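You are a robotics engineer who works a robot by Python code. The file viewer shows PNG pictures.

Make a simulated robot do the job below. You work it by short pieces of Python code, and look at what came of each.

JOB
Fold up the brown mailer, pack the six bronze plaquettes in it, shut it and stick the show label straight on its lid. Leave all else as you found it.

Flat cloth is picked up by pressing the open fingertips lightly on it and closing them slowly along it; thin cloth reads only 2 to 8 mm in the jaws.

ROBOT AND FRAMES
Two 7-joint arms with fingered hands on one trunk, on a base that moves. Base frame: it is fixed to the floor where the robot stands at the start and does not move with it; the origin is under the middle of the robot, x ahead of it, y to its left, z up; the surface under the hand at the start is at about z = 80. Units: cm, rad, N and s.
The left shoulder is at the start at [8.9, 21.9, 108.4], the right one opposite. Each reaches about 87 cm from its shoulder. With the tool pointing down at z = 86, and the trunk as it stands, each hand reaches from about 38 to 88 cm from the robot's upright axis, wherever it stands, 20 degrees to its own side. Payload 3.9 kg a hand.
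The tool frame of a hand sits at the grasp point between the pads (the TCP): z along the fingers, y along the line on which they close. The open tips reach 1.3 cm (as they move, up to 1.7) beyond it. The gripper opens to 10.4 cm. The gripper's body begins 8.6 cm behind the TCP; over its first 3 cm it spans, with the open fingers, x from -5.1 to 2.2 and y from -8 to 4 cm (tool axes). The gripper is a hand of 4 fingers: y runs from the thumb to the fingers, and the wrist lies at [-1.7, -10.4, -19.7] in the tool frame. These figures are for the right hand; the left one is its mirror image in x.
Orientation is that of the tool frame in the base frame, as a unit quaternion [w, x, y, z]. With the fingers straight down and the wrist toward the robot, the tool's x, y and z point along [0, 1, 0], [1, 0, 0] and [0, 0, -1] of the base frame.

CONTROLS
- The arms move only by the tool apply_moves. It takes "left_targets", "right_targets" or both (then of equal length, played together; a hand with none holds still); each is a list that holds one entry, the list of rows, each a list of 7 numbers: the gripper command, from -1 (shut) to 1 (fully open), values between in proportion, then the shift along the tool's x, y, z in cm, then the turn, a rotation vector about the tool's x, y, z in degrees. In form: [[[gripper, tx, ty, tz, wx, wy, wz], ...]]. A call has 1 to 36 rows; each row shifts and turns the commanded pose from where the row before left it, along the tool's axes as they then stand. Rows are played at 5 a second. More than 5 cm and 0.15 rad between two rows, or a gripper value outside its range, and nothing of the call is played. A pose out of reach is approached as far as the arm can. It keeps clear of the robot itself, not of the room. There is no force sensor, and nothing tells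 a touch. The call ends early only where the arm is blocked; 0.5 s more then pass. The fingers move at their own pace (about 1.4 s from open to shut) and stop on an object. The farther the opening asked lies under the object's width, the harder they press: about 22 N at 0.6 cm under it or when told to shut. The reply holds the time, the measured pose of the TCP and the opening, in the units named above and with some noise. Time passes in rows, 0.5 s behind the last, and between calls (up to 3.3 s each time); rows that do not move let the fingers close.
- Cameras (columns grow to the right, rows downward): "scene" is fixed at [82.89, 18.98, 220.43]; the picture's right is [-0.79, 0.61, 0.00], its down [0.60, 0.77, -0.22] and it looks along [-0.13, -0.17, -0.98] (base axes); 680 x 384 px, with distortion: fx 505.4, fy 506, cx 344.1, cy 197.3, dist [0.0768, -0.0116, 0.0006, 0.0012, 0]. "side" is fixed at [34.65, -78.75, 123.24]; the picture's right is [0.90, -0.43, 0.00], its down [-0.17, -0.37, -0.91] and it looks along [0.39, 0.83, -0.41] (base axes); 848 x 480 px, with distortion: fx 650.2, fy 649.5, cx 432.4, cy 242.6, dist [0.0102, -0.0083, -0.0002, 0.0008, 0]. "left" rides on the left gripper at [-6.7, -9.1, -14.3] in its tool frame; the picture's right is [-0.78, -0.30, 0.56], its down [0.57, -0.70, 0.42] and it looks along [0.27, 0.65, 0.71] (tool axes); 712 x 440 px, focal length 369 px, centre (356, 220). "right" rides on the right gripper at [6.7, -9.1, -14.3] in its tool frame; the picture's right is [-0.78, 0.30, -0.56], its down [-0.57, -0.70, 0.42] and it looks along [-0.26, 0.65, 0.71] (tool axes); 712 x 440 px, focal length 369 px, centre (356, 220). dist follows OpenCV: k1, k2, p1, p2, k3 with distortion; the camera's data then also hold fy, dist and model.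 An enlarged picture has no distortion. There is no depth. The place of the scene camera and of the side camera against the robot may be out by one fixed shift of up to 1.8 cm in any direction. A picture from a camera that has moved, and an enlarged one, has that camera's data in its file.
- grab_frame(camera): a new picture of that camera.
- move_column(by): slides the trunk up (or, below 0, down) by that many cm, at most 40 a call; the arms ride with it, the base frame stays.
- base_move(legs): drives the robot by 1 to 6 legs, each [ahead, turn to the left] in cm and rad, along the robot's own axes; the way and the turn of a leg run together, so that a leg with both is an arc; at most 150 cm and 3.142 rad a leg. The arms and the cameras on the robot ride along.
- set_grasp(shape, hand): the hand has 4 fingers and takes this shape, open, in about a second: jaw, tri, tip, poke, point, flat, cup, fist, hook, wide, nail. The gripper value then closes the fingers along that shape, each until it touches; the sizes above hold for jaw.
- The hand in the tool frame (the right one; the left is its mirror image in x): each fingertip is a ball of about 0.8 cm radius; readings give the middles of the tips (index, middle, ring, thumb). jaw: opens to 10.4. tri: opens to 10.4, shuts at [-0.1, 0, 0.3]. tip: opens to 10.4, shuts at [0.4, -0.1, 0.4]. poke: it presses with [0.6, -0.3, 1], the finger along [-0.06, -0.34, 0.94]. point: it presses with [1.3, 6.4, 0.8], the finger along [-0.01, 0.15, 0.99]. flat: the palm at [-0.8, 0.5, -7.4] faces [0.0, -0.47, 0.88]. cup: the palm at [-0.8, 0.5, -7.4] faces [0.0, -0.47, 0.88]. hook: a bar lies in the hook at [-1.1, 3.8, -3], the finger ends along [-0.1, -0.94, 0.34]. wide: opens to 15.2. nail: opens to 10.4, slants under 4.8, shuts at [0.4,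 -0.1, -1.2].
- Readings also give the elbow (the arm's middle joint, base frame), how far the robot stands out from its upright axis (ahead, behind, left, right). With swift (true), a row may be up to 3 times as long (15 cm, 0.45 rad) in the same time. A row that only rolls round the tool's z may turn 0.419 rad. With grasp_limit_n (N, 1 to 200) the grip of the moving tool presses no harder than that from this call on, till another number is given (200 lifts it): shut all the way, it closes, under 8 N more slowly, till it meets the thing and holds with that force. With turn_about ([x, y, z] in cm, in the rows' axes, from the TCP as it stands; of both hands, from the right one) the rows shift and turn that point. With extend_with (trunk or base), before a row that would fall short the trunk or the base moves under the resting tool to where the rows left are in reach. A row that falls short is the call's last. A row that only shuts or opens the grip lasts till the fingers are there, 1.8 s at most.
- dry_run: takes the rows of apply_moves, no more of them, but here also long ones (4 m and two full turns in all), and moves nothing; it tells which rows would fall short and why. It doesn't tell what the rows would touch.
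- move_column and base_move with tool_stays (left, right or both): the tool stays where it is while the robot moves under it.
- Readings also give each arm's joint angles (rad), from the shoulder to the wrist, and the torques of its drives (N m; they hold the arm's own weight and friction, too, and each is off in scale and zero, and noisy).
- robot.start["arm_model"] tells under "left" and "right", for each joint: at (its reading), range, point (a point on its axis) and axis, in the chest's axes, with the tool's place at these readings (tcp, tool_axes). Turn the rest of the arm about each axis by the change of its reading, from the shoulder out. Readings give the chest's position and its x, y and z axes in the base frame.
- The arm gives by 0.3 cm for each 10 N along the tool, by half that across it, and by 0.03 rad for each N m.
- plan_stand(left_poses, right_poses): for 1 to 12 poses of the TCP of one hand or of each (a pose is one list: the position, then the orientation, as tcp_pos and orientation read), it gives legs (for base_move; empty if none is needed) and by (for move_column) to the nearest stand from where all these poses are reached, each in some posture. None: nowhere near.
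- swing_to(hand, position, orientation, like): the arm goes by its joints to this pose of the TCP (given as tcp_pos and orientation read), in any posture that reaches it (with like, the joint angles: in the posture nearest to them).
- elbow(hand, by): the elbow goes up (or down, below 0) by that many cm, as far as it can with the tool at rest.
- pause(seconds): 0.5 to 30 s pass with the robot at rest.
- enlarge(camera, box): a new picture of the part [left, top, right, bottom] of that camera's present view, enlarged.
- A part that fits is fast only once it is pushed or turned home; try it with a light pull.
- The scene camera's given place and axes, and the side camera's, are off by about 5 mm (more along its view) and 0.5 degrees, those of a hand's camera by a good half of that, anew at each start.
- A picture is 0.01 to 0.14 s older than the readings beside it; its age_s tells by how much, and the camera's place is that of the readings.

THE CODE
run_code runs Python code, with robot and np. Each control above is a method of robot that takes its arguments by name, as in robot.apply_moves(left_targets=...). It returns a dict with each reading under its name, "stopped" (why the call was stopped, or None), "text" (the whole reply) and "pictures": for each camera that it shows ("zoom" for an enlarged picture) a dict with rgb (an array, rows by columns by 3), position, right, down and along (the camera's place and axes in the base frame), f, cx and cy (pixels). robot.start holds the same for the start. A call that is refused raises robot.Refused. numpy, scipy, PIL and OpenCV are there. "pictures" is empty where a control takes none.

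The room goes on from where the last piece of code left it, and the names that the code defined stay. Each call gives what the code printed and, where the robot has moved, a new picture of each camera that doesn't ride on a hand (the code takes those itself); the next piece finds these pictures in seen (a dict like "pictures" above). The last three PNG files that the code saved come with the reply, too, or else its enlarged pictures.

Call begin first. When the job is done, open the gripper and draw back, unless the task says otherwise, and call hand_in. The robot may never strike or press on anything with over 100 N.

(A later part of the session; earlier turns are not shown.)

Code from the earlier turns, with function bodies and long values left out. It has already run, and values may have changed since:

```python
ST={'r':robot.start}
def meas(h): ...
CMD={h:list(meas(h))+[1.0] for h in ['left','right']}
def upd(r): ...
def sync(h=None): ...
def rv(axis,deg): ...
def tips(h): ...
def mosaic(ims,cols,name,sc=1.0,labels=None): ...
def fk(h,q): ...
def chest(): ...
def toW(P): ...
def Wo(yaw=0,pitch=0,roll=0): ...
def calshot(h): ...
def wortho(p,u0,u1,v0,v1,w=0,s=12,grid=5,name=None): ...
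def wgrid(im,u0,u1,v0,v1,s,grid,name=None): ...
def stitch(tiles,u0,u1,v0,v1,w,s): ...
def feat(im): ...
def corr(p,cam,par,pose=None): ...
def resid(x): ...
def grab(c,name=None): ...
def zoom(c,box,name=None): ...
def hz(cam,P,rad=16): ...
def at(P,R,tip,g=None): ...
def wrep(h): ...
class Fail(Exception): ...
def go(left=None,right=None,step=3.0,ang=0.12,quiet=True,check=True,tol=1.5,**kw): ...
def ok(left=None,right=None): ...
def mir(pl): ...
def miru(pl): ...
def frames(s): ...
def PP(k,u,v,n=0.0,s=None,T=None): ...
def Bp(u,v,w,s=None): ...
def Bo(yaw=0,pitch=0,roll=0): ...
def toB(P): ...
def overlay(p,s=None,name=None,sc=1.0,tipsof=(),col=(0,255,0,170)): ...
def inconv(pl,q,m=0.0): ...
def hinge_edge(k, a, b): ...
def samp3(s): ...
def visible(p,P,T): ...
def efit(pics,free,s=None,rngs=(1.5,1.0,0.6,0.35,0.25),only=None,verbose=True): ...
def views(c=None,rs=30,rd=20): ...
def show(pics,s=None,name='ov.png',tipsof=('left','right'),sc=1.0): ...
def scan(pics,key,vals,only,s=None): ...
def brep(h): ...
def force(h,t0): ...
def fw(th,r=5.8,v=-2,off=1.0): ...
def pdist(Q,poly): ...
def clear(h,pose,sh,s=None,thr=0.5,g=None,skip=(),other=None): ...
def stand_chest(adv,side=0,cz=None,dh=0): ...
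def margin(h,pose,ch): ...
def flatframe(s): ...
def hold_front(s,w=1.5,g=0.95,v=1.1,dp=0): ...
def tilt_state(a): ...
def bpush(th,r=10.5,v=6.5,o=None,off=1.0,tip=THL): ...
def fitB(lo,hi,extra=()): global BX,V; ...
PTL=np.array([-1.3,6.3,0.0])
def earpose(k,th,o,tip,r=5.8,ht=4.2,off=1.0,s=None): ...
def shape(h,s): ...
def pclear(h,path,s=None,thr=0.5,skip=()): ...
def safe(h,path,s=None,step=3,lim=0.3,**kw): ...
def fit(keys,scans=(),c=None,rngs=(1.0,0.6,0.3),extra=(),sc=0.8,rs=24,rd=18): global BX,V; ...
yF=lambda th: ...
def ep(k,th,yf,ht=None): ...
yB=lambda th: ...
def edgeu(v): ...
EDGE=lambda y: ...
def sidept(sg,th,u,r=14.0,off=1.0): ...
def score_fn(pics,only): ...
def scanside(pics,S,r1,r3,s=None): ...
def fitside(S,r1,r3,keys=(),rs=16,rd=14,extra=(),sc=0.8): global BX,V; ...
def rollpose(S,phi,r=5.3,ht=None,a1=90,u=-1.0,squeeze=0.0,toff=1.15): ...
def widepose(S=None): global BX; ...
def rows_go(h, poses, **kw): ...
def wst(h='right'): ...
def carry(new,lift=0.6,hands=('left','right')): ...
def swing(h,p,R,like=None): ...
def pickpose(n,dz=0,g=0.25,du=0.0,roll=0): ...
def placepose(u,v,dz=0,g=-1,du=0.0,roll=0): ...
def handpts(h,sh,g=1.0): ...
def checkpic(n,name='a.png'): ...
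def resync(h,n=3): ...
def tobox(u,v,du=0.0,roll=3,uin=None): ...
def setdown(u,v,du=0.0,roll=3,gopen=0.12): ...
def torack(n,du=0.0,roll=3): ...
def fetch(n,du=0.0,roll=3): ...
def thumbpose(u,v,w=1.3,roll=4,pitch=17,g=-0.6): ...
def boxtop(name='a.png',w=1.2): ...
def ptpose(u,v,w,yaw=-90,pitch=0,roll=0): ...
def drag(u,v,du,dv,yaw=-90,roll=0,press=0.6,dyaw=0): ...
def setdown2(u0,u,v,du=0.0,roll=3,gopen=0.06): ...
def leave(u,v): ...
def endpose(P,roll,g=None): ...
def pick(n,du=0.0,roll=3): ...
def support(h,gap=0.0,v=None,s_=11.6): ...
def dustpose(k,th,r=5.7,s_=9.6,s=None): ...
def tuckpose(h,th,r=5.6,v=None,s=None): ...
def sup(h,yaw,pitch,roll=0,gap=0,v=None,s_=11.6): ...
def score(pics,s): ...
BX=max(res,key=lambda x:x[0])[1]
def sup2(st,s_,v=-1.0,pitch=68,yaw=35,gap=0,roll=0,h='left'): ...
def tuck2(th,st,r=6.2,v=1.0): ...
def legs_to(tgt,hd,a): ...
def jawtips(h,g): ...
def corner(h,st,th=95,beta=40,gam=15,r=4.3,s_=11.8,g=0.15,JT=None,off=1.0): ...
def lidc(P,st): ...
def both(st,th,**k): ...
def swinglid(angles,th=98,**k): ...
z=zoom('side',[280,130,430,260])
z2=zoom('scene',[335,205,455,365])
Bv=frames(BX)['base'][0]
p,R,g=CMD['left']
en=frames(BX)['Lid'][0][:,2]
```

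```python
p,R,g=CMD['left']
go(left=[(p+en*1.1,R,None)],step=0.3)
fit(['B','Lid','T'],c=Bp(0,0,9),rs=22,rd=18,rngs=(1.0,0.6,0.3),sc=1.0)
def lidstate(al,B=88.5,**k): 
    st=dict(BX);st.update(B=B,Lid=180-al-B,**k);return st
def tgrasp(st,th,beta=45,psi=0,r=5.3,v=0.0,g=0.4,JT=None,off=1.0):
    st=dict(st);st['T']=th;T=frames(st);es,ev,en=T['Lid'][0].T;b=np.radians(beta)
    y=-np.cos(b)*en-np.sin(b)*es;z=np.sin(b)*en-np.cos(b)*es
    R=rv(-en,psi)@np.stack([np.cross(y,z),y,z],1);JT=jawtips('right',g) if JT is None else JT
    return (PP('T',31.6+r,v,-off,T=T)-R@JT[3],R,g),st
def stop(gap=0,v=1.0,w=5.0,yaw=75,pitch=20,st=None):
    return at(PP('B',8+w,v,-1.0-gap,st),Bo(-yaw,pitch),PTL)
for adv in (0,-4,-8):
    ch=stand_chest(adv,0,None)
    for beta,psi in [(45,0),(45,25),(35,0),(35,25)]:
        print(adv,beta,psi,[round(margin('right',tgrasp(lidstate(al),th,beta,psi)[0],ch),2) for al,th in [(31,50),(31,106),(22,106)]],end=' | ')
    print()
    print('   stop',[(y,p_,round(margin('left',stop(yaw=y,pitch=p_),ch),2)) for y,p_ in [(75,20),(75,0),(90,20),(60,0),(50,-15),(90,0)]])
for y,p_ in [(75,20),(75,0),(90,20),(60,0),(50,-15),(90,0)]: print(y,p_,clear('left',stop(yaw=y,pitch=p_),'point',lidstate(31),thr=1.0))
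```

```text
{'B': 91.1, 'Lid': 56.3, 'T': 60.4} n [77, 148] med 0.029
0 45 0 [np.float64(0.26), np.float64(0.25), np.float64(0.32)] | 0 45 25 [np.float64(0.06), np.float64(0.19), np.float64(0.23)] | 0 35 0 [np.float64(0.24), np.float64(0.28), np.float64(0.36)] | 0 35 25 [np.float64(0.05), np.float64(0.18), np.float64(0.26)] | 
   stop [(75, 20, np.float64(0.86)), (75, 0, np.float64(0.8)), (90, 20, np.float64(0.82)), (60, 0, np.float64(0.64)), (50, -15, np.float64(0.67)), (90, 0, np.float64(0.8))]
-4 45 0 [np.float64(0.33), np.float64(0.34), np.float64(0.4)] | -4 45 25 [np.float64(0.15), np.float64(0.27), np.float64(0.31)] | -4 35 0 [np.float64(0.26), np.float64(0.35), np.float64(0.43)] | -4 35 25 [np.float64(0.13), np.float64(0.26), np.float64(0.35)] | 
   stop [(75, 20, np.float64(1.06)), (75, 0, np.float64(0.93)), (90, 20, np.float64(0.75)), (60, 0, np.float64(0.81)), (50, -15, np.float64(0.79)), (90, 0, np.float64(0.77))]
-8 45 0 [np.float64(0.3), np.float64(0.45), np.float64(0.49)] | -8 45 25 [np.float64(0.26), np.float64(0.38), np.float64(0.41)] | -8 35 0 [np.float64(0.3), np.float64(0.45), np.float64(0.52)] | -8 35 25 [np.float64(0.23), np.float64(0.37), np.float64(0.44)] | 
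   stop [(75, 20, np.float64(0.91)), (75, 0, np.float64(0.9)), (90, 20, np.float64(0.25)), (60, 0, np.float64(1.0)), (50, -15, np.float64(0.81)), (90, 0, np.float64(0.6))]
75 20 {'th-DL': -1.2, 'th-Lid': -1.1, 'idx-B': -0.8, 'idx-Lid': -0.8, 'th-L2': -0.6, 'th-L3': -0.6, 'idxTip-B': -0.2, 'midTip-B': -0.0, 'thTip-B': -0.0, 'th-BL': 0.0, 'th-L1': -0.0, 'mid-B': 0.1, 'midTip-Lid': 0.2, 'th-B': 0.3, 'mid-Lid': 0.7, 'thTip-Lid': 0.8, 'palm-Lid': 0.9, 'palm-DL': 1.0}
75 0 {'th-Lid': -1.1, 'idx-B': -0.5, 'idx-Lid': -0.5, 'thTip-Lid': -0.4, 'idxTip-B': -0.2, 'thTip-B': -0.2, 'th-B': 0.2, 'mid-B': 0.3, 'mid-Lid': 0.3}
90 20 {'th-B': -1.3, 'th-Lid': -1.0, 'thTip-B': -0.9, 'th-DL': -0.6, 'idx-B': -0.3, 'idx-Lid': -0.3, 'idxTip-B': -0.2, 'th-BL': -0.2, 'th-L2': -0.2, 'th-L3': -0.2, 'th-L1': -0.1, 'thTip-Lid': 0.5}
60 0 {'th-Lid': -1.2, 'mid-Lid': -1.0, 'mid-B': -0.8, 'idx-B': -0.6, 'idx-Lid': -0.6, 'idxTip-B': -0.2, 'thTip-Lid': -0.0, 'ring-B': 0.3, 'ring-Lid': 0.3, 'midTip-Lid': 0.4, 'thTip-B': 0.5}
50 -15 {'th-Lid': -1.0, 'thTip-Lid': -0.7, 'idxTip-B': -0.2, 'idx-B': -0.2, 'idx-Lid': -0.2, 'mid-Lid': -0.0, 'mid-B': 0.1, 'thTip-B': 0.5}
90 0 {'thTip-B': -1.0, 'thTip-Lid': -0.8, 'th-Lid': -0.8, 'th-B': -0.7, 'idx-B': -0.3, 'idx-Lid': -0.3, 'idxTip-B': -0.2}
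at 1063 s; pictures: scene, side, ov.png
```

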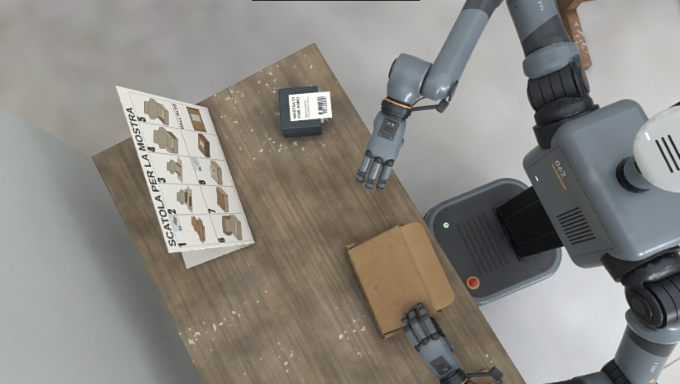

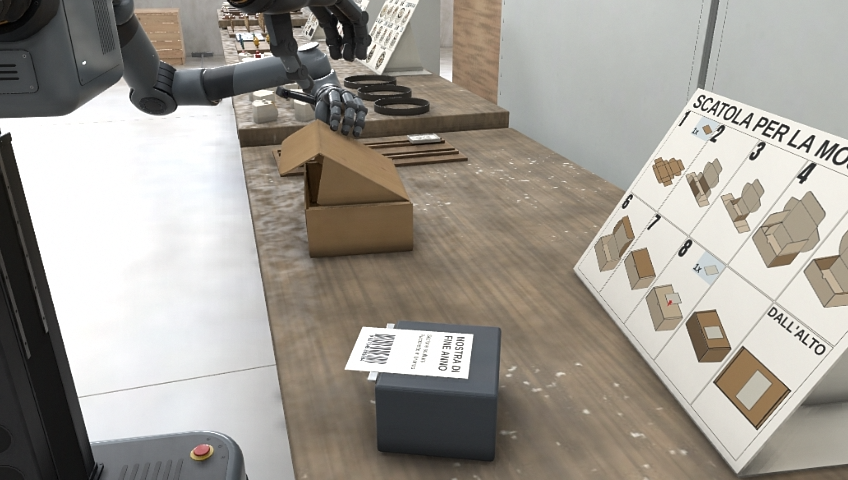

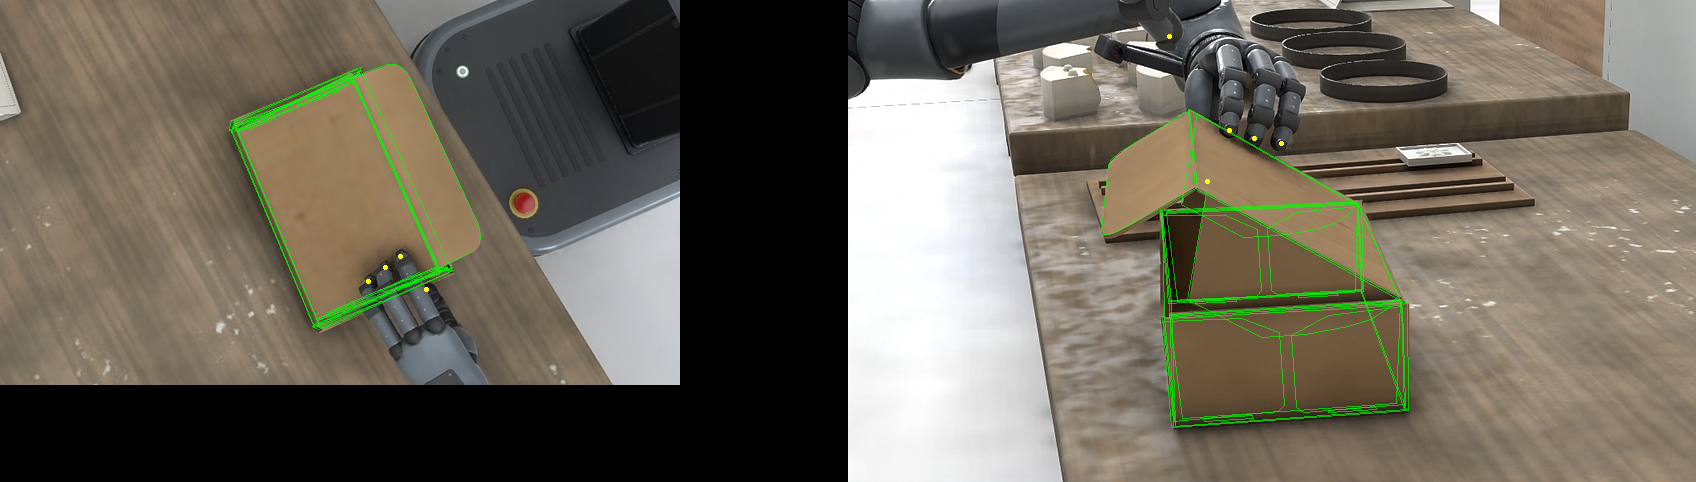

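```python
def stop(gap=0,v=1.0,w=5.5,yaw=75,pitch=20,lean=0,st=None):
    Bv=frames(BX)['base'][0]
    return at(PP('B',8+w,v,-1.0-gap,st or lidstate(31)),rv(Bv[:,1],lean)@Bo(-yaw,pitch),PTL)
ch=stand_chest(-5,0,None);st=lidstate(31,T=106);rp=tgrasp(st,106)[0]
for y,p_,ln in [(75,20,20),(75,20,35),(60,20,30),(60,20,45),(90,25,20),(105,25,10),(75,0,20),(60,0,20),(45,0,30),(30,0,30),(45,10,45)]:
    ps=stop(yaw=y,pitch=p_,lean=ln)
    c=clear('left',ps,'point',st,thr=1.5,other=('right',rp,'jaw'));c={k:v for k,v in c.items() if not k.startswith('idxTip')}
    print(y,p_,ln,round(margin('left',ps,ch),2),list(c.items())[:4])
for al,th in [(31,50),(31,80),(31,108),(24,108),(21,108)]:
    ps,s2=tgrasp(lidstate(al),th);print(al,th,lidc(ps[0]+jawtips('right',.4)@ps[1].T,s2).tolist(),clear('right',ps,'jaw',s2,thr=0.8,other=('left',CMD['left'],'jaw')))
```

```text
75 20 20 0.77 [('th-Lid', -1.3), ('thTip-B', -0.8), ('th-B', -0.5), ('thTip-Lid', -0.5)]
75 20 35 0.41 [('th-B', -1.0), ('th-Lid', -1.0), ('thTip-B', -0.6), ('thTip-Lid', -0.5)]
60 20 30 0.87 [('mid-B', -1.1), ('th-Lid', -1.1), ('thTip-Lid', -0.8), ('mid-Lid', -0.7)]
60 20 45 0.66 [('mid-B', -0.7), ('thTip-B', -0.5), ('thTip-Lid', -0.5), ('th-Lid', -0.4)]
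90 25 20 -0.17 [('th-B', -0.7), ('thTip-B', -0.3), ('th-Lid', -0.2), ('th-DL', 0.2)]
105 25 10 -0.5 [('idx-B', 0.3), ('thTip-B', 0.6), ('th-B', 0.7), ('idx-Lid', 0.7)]
75 0 20 0.61 [('thTip-B', -0.2), ('thTip-Lid', -0.2), ('th-B', 0.2), ('th-Lid', 0.2)]
60 0 20 0.74 [('thTip-Lid', -0.3), ('thTip-B', -0.1), ('th-Lid', -0.0), ('idx-B', 0.2)]
45 0 30 0.67 [('thTip-Lid', 0.1), ('idx-B', 0.3), ('thTip-B', 0.3), ('mid-B', 0.3)]
30 0 30 0.66 [('thTip-Lid', 0.1), ('mid-B', 0.2), ('mid-Lid', 0.2), ('idx-B', 0.3)]
45 10 45 0.62 [('mid-B', 0.0), ('mid-Lid', -0.0), ('thTip-Lid', 0.2), ('ring-B', 0.3)]
31 50 [[13.5, 1.05, -2.71], [13.4, -1.1, -2.71], [13.69, -3.35, -3.0], [19.87, -0.0, 3.42]] {'thTip-T': 0.0}
31 80 [[11.23, 1.05, -1.08], [11.14, -1.1, -1.08], [11.42, -3.35, -1.37], [17.61, -0.0, 5.05]] {'thTip-T': 0.0, 'midTip-Lid': 0.1, 'idxTip-Lid': 0.1, 'ringTip-Lid': 0.4}
31 108 [[8.64, 1.05, -0.78], [8.54, -1.1, -0.78], [8.83, -3.35, -1.06], [15.01, -0.0, 5.35]] {'idxTip-Lid': -0.2, 'midTip-Lid': -0.2, 'thTip-T': 0.0, 'ringTip-Lid': 0.1, 'idx-Lid': 0.6, 'mid-Lid': 0.6, 'th-T': 0.6, 'ring-Lid': 0.8}
24 108 [[8.64, 1.05, -0.78], [8.54, -1.1, -0.78], [8.83, -3.35, -1.06], [15.01, -0.0, 5.35]] {'idxTip-Lid': -0.2, 'midTip-Lid': -0.2, 'thTip-T': 0.0, 'ringTip-Lid': 0.1, 'thTip-F': 0.4, 'idx-Lid': 0.6, 'mid-Lid': 0.6, 'th-T': 0.6, 'ring-Lid': 0.8}
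21 108 [[8.64, 1.05, -0.78], [8.54, -1.1, -0.78], [8.83, -3.35, -1.06], [15.01, -0.0, 5.35]] {'thTip-F': -0.3, 'idxTip-Lid': -0.2, 'midTip-Lid': -0.2, 'thTip-T': 0.0, 'ringTip-Lid': 0.1, 'th-F': 0.5, 'idx-Lid': 0.6, 'mid-Lid': 0.6, 'th-T': 0.6, 'ring-Lid': 0.8}
at 1063 s; pictures: none, as the robot has not moved
```

```python
def stop2(sh,g,yaw,pitch,lean,gap=0,v=1.5,w=5.8):
    Bv=frames(BX)['base'][0];R=rv(Bv[:,1],lean)@Bo(-yaw,pitch)
    N,P,r=handpts('left',sh,g);m=np.isin(N,['idxTip'] if sh!='jaw' else ['idxTip','midTip','ringTip']);Q=P[m]@R.T
    tip=P[m][np.argmin(Q@Bv[:,0])]
    return at(PP('B',8+w,v,-1.0-gap,lidstate(31)),R,tip,g)
out=[]
for sh,g in [('poke',1),('jaw',-1),('jaw',0.4),('jaw',1),('tip',1)]:
    for y in (30,50,70,90):
        for p_ in (-45,-25,0,20):
            for ln in (0,20):
                ps=stop2(sh,g,y,p_,ln)
                c=clear('left',ps,sh,st,thr=2.0,other=('right',rp,'jaw'),g=g)
                c2={k:(v if not k.startswith(('idx-B','mid-B','ring-B','idx-Lid','mid-Lid','ring-Lid')) else v+0.6) for k,v in c.items() if not k.startswith(('idxTip','midTip-B','ringTip-B','midTip-Lid','ringTip-Lid'))}
                m=min(c2.values()) if c2 else 2
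                if m>0.7: out.append((round(m,1),round(margin('left',ps,ch),2),sh,g,y,p_,ln,list(c.items())[:4]))
for o in sorted(out,key=lambda o:-o[1])[:14]: print(o)
```

```text
(0.8, np.float64(0.45), 'jaw', 0.4, 70, -45, 0, [('idxTip-B', 0.0), ('idx-B', 0.2), ('idx-Lid', 0.8), ('idxTip-Lid', 1.4)])
(1.2, np.float64(0.44), 'jaw', 1, 30, -25, 20, [('idxTip-B', 0.0), ('idx-B', 0.7), ('midTip-B', 1.1), ('thTip-Lid', 1.2)])
(0.8, np.float64(0.44), 'jaw', 1, 70, -45, 0, [('idxTip-B', 0.0), ('idx-B', 0.2), ('idx-Lid', 0.7), ('idxTip-Lid', 1.4)])
(1.2, np.float64(0.44), 'tip', 1, 30, -25, 20, [('idxTip-B', 0.0), ('idx-B', 0.7), ('thTip-Lid', 1.2), ('idx-Lid', 1.2)])
(0.8, np.float64(0.44), 'tip', 1, 70, -45, 0, [('idxTip-B', 0.0), ('idx-B', 0.2), ('idx-Lid', 0.7), ('idxTip-Lid', 1.4)])
(1.1, np.float64(0.43), 'jaw', 0.4, 50, -45, 0, [('idxTip-B', 0.0), ('idx-B', 0.5), ('idx-Lid', 1.2), ('idxTip-Lid', 1.4)])
(1.2, np.float64(0.43), 'jaw', 1, 50, -25, 20, [('idxTip-B', 0.0), ('idx-B', 0.6), ('idx-Lid', 1.1), ('idxTip-Lid', 1.4)])
(1.2, np.float64(0.43), 'tip', 1, 50, -25, 20, [('idxTip-B', 0.0), ('idx-B', 0.6), ('idx-Lid', 1.1), ('idxTip-Lid', 1.4)])
(1.1, np.float64(0.42), 'jaw', 1, 50, -45, 0, [('idxTip-B', 0.0), ('idx-B', 0.5), ('idx-Lid', 1.1), ('idxTip-Lid', 1.4)])
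(1.1, np.float64(0.42), 'tip', 1, 50, -45, 0, [('idxTip-B', 0.0), ('idx-B', 0.5), ('idx-Lid', 1.1), ('idxTip-Lid', 1.4)])
(1.2, np.float64(0.4), 'jaw', 1, 30, -45, 0, [('idxTip-B', 0.0), ('idx-B', 0.6), ('midTip-B', 1.2), ('idx-Lid', 1.2)])
(1.2, np.float64(0.4), 'tip', 1, 30, -45, 0, [('idxTip-B', 0.0), ('idx-B', 0.6), ('idx-Lid', 1.2), ('idxTip-Lid', 1.4)])
(1.0, np.float64(-0.12), 'jaw', 1, 70, -25, 20, [('idxTip-B', 0.0), ('idx-B', 0.4), ('idx-Lid', 0.9), ('idxTip-Lid', 1.4)])
(1.0, np.float64(-0.12), 'tip', 1, 70, -25, 20, [('idxTip-B', 0.0), ('idx-B', 0.4), ('idx-Lid', 0.9), ('idxTip-Lid', 1.4)])
at 1063 s; pictures: none, as the robot has not moved
```

```python
keep=[c.copy() if hasattr(c,'copy') else c for c in CMD['left']]
upd(robot.base_move(legs=[[-4,0]],tool_stays='both'));sync()
print(toB(chest()[0]),(meas('left')[0]-keep[0]).round(2))
GT=0.42
go(right=[(None,None,GT)]);upd(robot.pause(seconds=0.6))
JTR=np.array(ST['r']['right_fingertips']);print(JTR)
fit(['u','v','yaw','B','Lid','T'],c=Bp(0,0,9),rs=22,rd=18,rngs=(0.6,0.3),sc=1.0)
TK=dict(beta=46,g=GT,JT=JTR)
for th in (80,95,108):
    ps,s2=tgrasp(lidstate(31),th,**TK);print(th,lidc(ps[0]+JTR@ps[1].T,s2).tolist())
ps,s2=tgrasp(dict(BX),47,**TK);Bv=frames(BX)['base'][0]
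pr=[(ps[0]+Bv@[0,-3,7],ps[1],None),(ps[0]+Bv@[0,0,2.5],ps[1],None),ps]
print(pclear('right',pr,thr=1.0),ok(right=pr))
```

```text
[-52.74   0.04  39.56] [-0.06 -0.08  0.1 ]
[[ 1.08  4.46  0.42]
 [-1.08  4.38  0.48]
 [-3.3   4.54  0.03]
 [-0.04 -4.54  0.18]]
{'u': 2.24, 'v': 6.67, 'yaw': 5.7, 'B': 91.4, 'Lid': 56.3, 'T': 60.3} n [78, 145] med 0.02
80 [[10.96, 1.12, -1.03], [10.98, -1.04, -0.93], [11.18, -3.26, -1.37], [17.61, -0.0, 5.05]]
95 [[9.59, 1.12, -0.71], [9.61, -1.04, -0.61], [9.81, -3.26, -1.05], [16.23, -0.0, 5.37]]
108 [[8.37, 1.12, -0.73], [8.39, -1.04, -0.63], [8.59, -3.26, -1.07], [15.01, -0.0, 5.35]]
{} n=9 right hand would fall short: row 3, 4, 5, 6 (row 3: joint 1, 4 at its end (1 is at the shoulder); short by 2.3 cm and 0.087 rad; another posture of the arm reaches the la
at 1067 s; pictures: scene, side, ov.png
```

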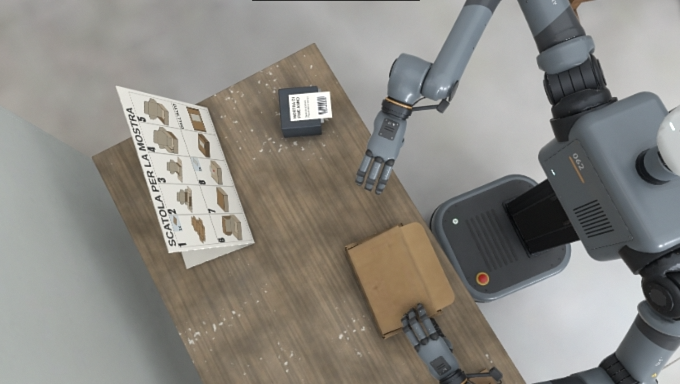

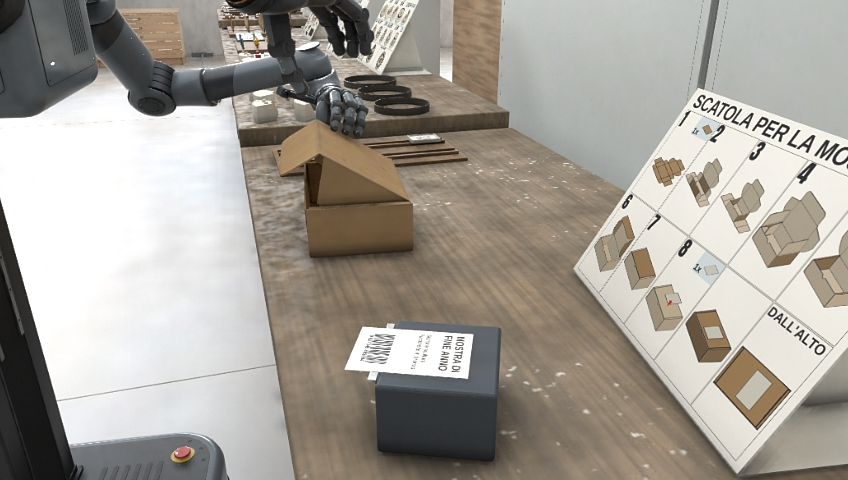

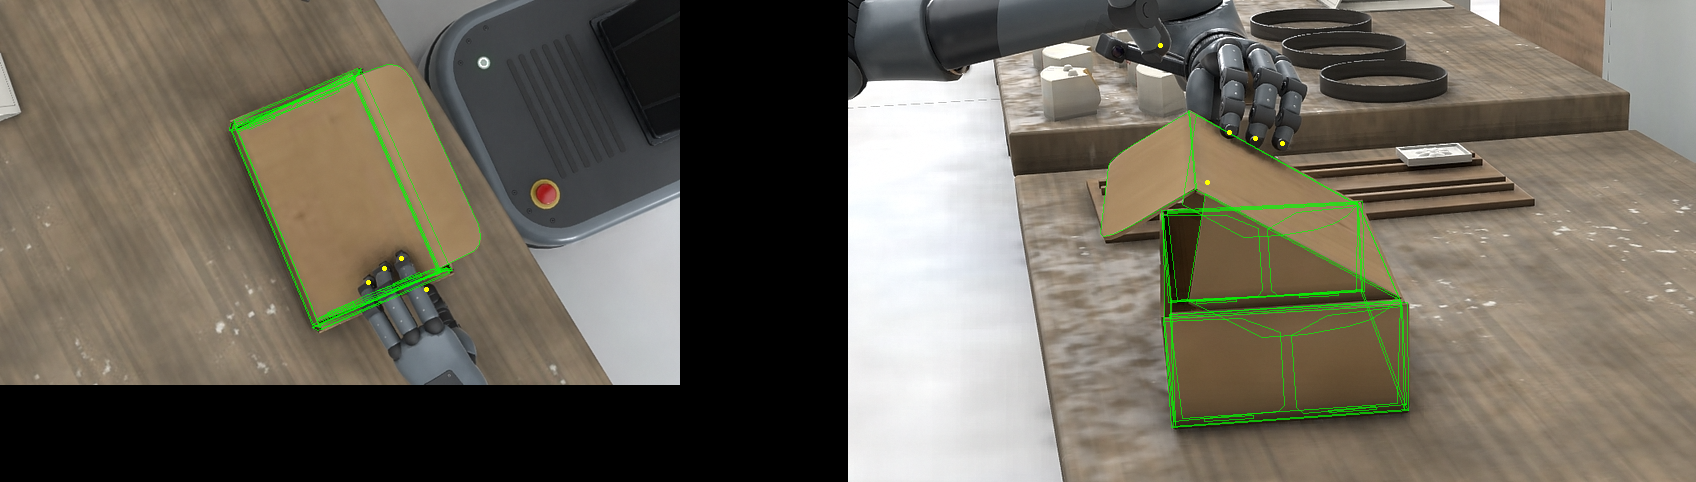

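```python
TK['beta']=44.5
ps,s2=tgrasp(dict(BX),47,**TK);print(toB(ps[0]),ST['r']['right_joint angles'],ST['r']['right_elbow'])
arcT=[tgrasp(lidstate(32,B=90),th,**TK)[0] for th in (55,65,75,85,95,108)]
for via in [[(Bp(-2,-14,24),Bo(15,12),None)],[(Bp(0,-10,24),Bo(10,14),None)],[(Bp(2,-18,26),Bo(10,14),None),(Bp(-3,-6,22),ps[1],None)],[(Bp(-4,-18,22),Bo(20,14),None),(Bp(-6,-8,20),ps[1],None)]]:
    pr=via+[(ps[0]+Bv@[0,-1,2.5],ps[1],None),ps]
    print(pclear('right',pr,thr=1.0),ok(right=pr+arcT))
```

```text
[-6.46  0.04 17.29] [-0.621, 1.679, 0.724, 2.379, 1.925, -0.48, -0.187] [9.36, -16.04, 124.72]
{} OK
{} OK
{} OK
{} OK
at 1067 s; pictures: scene, side
```

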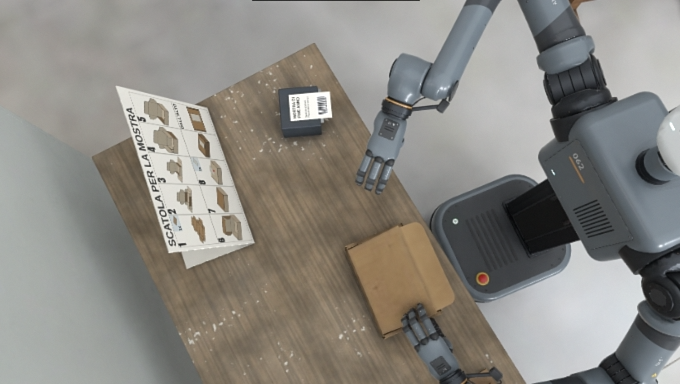

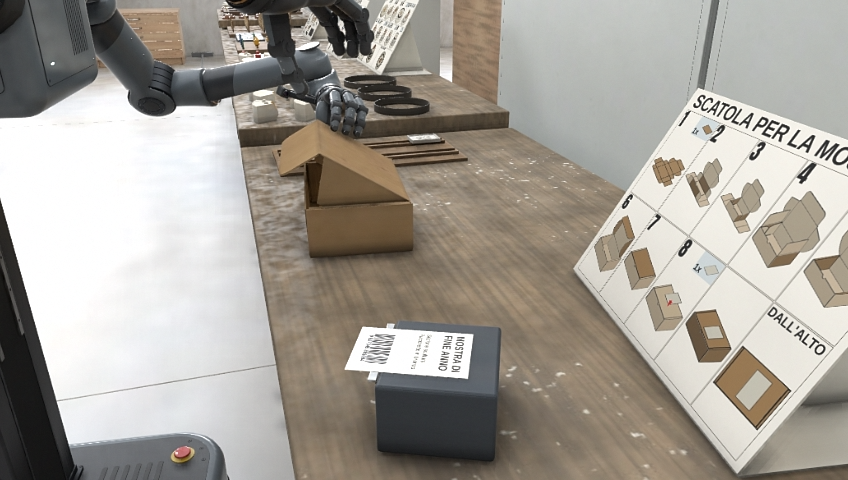

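```python
pr=[(Bp(-2,-14,24),Bo(15,12),None),(ps[0]+Bv@[0,-1,2.5],ps[1],None),ps]
go(right=pr,step=2.5)
go(right=[tgrasp(lidstate(32,B=90),th,**TK)[0] for th in (55,63,71,80)],step=0.6)
BX['T']=76
fit(['u','v','yaw','B','Lid','T'],c=Bp(0,0,9),rs=22,rd=18,rngs=(1.0,0.6,0.3),sc=1.0)
for h in ('left','right'): brep(h);print(lidc(tips(h),BX).tolist())
mosaic([grab('left')['rgb'],grab('right')['rgb']],2,'m.png',1.0)
```

```text
{'u': 2.2, 'v': 6.7, 'yaw': 5.8, 'B': 91.0, 'Lid': 58.7, 'T': 72.0} n [71, 139] med 0.033
left tcpB [-2.86 10.98 12.71] err [-0.03  0.02  0.  ] w 5.34 tipsB [[-2.4, 8.4, 15.2], [-0.5, 8.7, 14.5], [1.6, 9.5, 13.9], [-4.3, 12.9, 10.1]]
[[12.49, 8.43, -0.93], [10.5, 8.72, -1.34], [8.34, 9.48, -1.84], [11.52, 12.86, 4.38]]
right tcpB [-5.38  0.11 14.45] err [-0.19  0.09  0.09] w 7.63 tipsB [[-0.9, 1.2, 15.1], [-0.9, -0.9, 15.2], [-1.0, -3.2, 15.5], [-9.8, 0.2, 13.0]]
[[11.15, 1.19, -1.62], [11.16, -0.93, -1.72], [11.36, -3.19, -1.94], [17.77, 0.15, 4.65]]
at 1074 s; pictures: scene, side, ov.png, m.png
```

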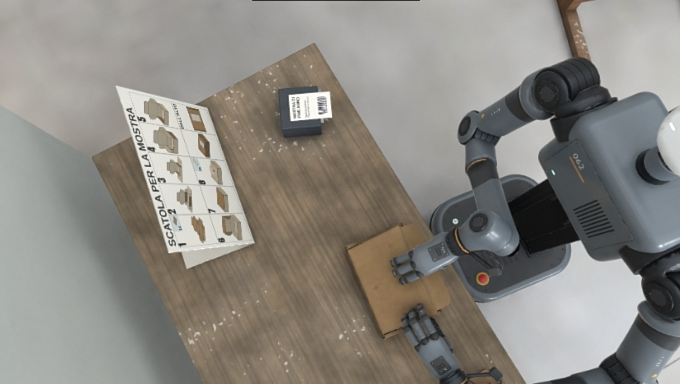

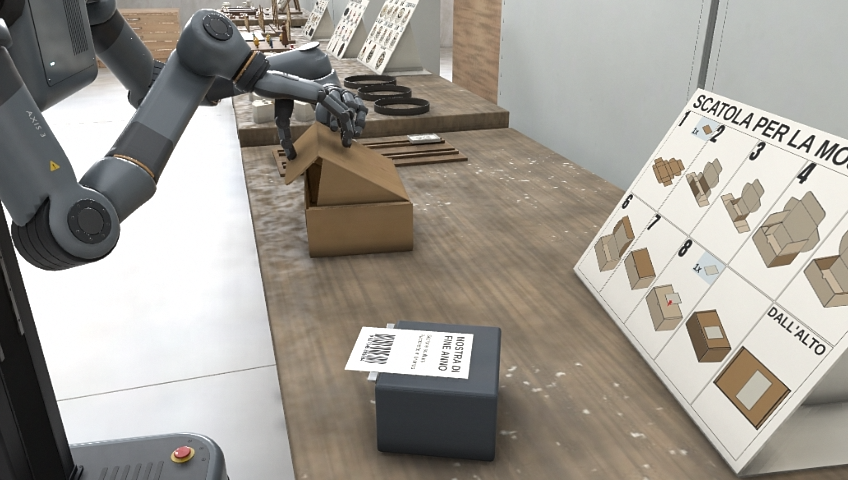

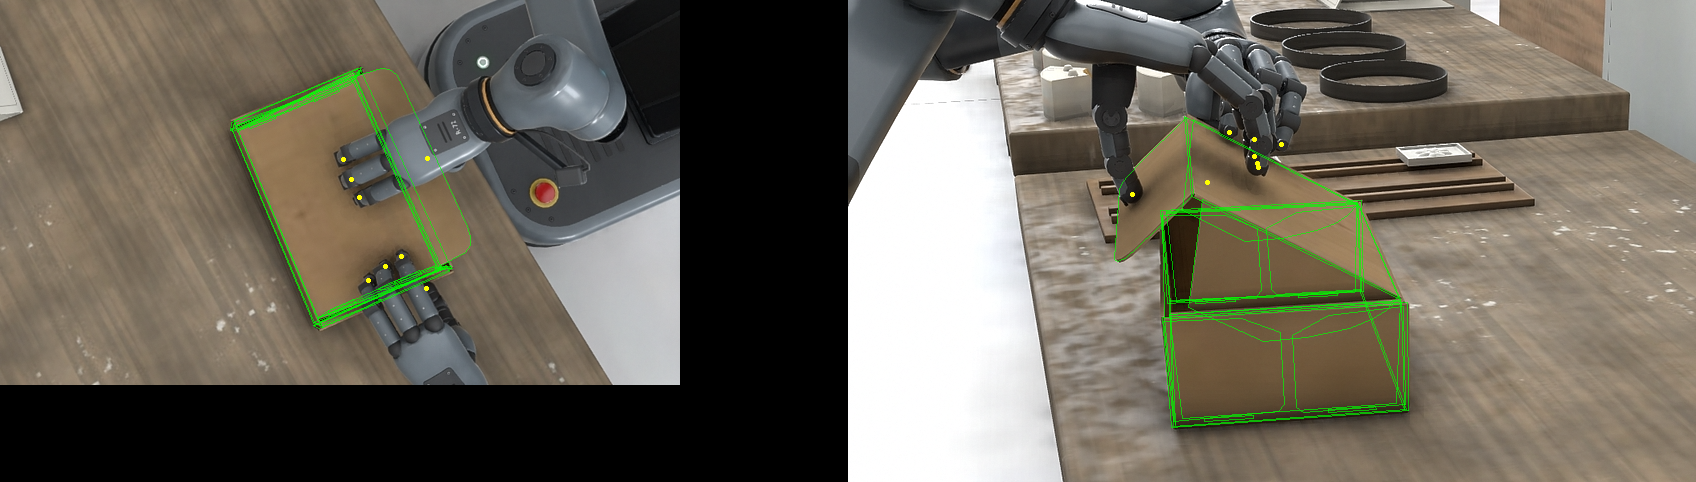

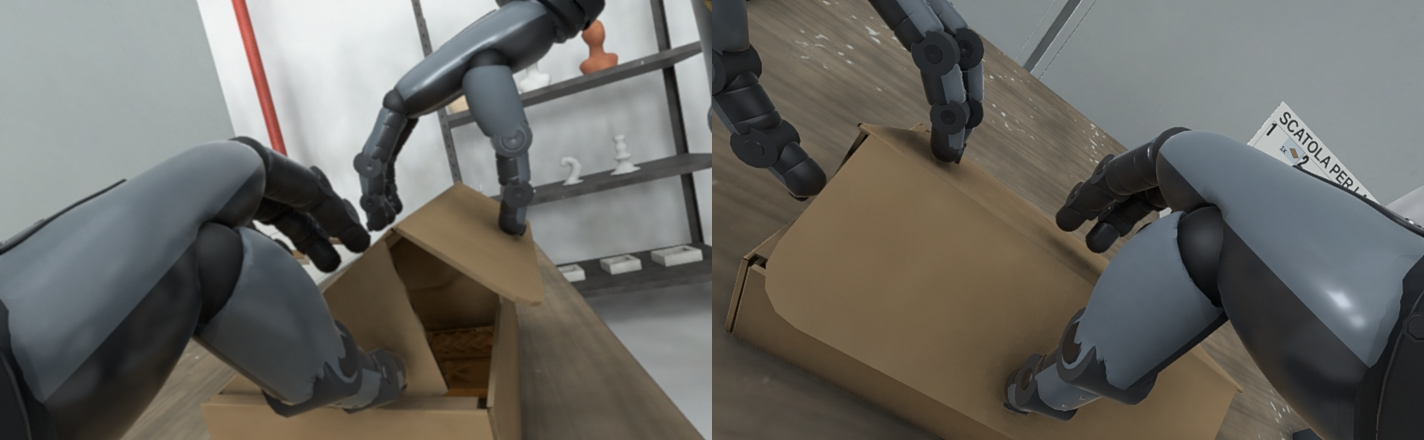

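```python
p,R,g=CMD['left']
sp=stop2('jaw',1,50,-38,6,gap=0.15,v=2.0)
pl=[(p+Bv@[0,1,1.5],R,None),(p+Bv@[1,6,6],R,None),(Bp(10,14,22),Bo(-55,-20),1.0),(sp[0]+Bv@[2,1,7],sp[1],1.0),(sp[0]+Bv@[1.5,0,0],sp[1],1.0),sp]
print(toB(sp[0]),pclear('left',pl,thr=1.0),ok(left=pl))
print(clear('left',sp,'jaw',lidstate(31,T=106),thr=1.5,other=('right',tgrasp(lidstate(31),108,**TK)[0],'jaw')))
```

```text
[7.77 6.19 9.99] {'idxTip-B': 0.4, 'idxTip-Lid': 0.7, 'idx-B': 0.9, 'midTip-Lid': 1.0} OK
{'idxTip-B': 0.2, 'idx-B': 0.6, 'idx-Lid': 1.2, 'idxTip-Lid': 1.4}
at 1074 s; pictures: scene, side
```

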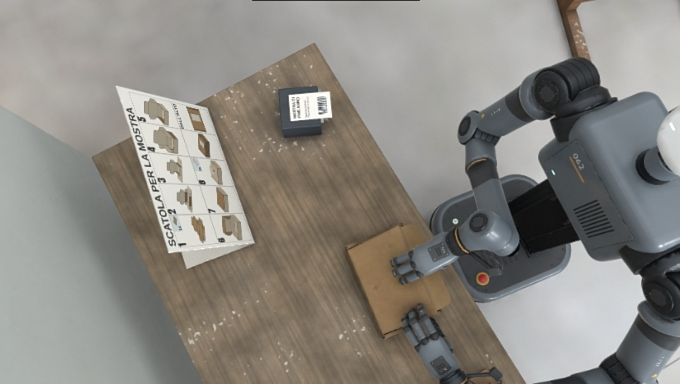

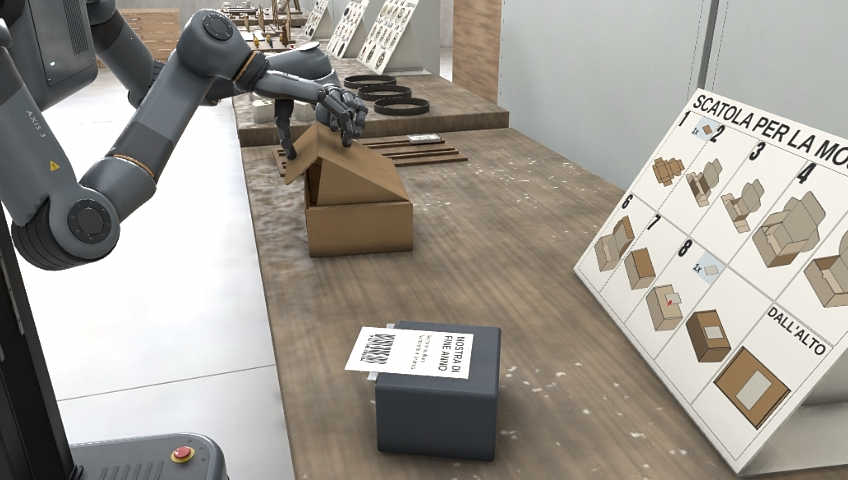

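```python
go(left=pl[:-1],step=2.5);go(left=pl[-1:],step=0.6)
go(right=[tgrasp(lidstate(33,B=89.5),th,**TK)[0] for th in (86,93,100)],step=0.5)
BX['T']=92
fit(['u','v','yaw','B','Lid','T'],c=Bp(0,0,9),rs=22,rd=18,rngs=(1.0,0.6,0.3),sc=1.0)
for h in ('left','right'): brep(h);print(lidc(tips(h),BX).tolist())
print('T tip',toB(PP('T',38.9,0)))
mosaic([grab('left')['rgb'],grab('right')['rgb']],2,'m.png',1.0)
```

```text
{'u': 2.2, 'v': 6.72, 'yaw': 6.0, 'B': 91.0, 'Lid': 58.6, 'T': 91.7} n [62, 123] med 0.026
left tcpB [ 7.8   6.14 10.13] err [ 0.01 -0.01  0.14] w 10.32 tipsB [[9.2, 2.2, 6.2], [11.1, 3.4, 5.8], [13.1, 4.8, 5.9], [5.2, 9.8, 14.1]]
[[-2.06, 2.16, 0.95], [-3.97, 3.43, 0.34], [-5.61, 4.77, -0.75], [5.37, 9.84, -3.8]]
right tcpB [-3.81 -0.01 13.45] err [-0.11 -0.04  0.16] w 7.43 tipsB [[0.6, 1.0, 14.0], [0.7, -1.1, 14.1], [0.6, -3.3, 14.4], [-8.2, 0.0, 12.2]]
[[9.23, 1.05, -1.46], [9.24, -1.08, -1.55], [9.45, -3.34, -1.78], [15.93, 0.02, 4.62]]
T tip [-9.19  0.    9.62]
at 1082 s; pictures: scene, side, ov.png, m.png
```

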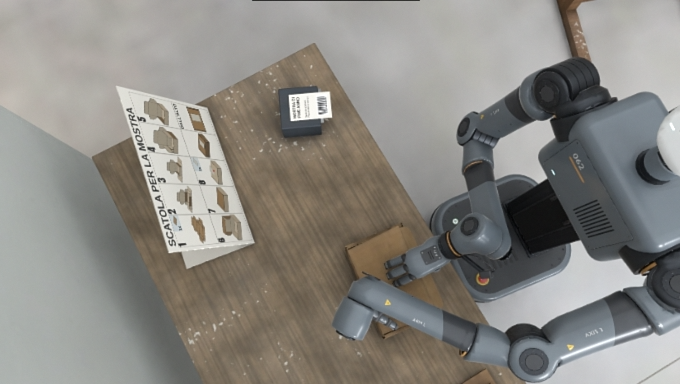

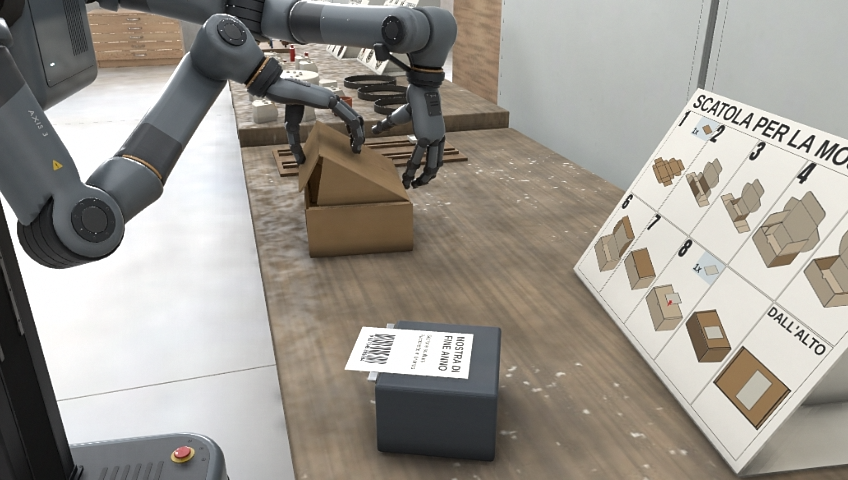

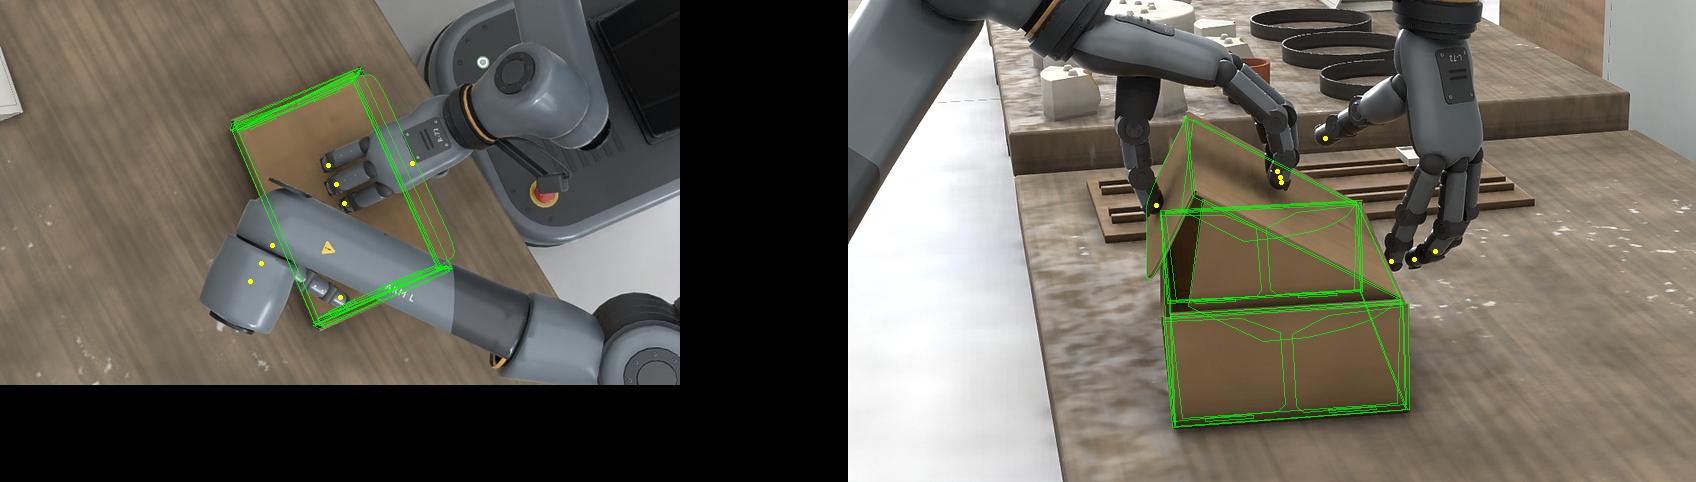

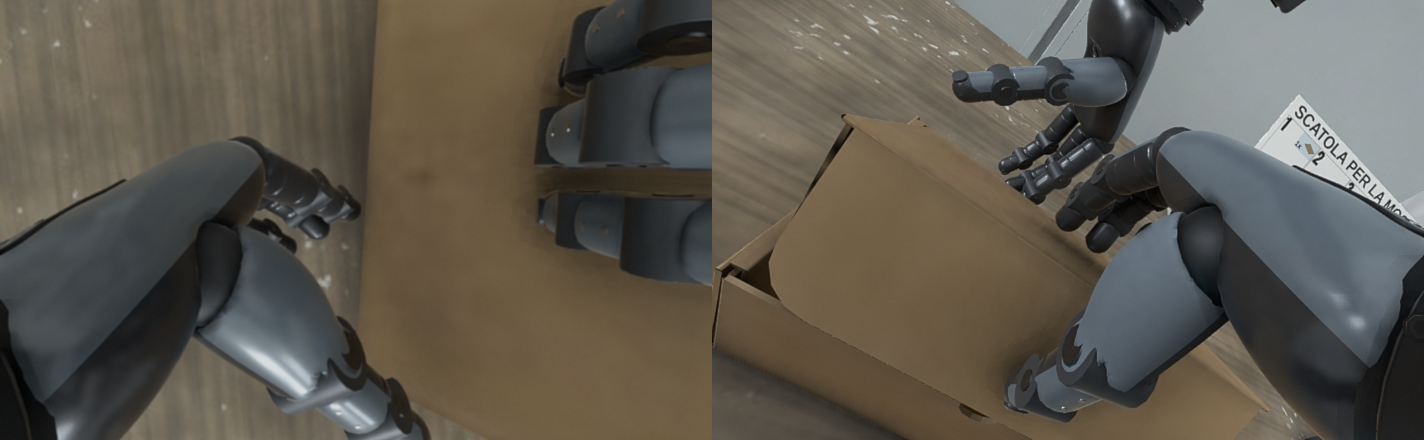

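```python
go(right=[tgrasp(lidstate(33,B=89.5),th,**TK)[0] for th in (105,110,114)],step=0.4)
BX['T']=104
fit(['u','v','yaw','B','Lid','T'],c=Bp(0,0,9),rs=22,rd=18,rngs=(1.0,0.6,0.3),sc=1.0)
for h in ('right',): brep(h);print(lidc(tips(h),BX).tolist())
print('T tip',toB(PP('T',38.9,0)),'F top',toB(PP('F',-15.8,0)))
z=hz('side',Bp(-7,-4,10),6)
mosaic([z['rgb'],overlay(z,None,tipsof=('right',),sc=1.0),grab('right')['rgb']],2,'m.png',1.0)
```

```text
{'u': 2.23, 'v': 6.77, 'yaw': 5.8, 'B': 90.8, 'Lid': 59.3, 'T': 101.6} n [61, 110] med 0.038
right tcpB [-2.84 -0.02 12.81] err [-0.28 -0.    0.11] w 7.35 tipsB [[1.6, 1.1, 13.4], [1.7, -1.1, 13.4], [1.6, -3.3, 13.7], [-7.3, -0.0, 11.5]]
[[8.09, 1.06, -1.45], [8.09, -1.06, -1.55], [8.29, -3.33, -1.78], [14.85, -0.03, 4.56]]
T tip [-8.01 -0.    8.97] F top [-8.14  0.    7.97]
at 1084 s; pictures: scene, side, ov.png, m.png
```

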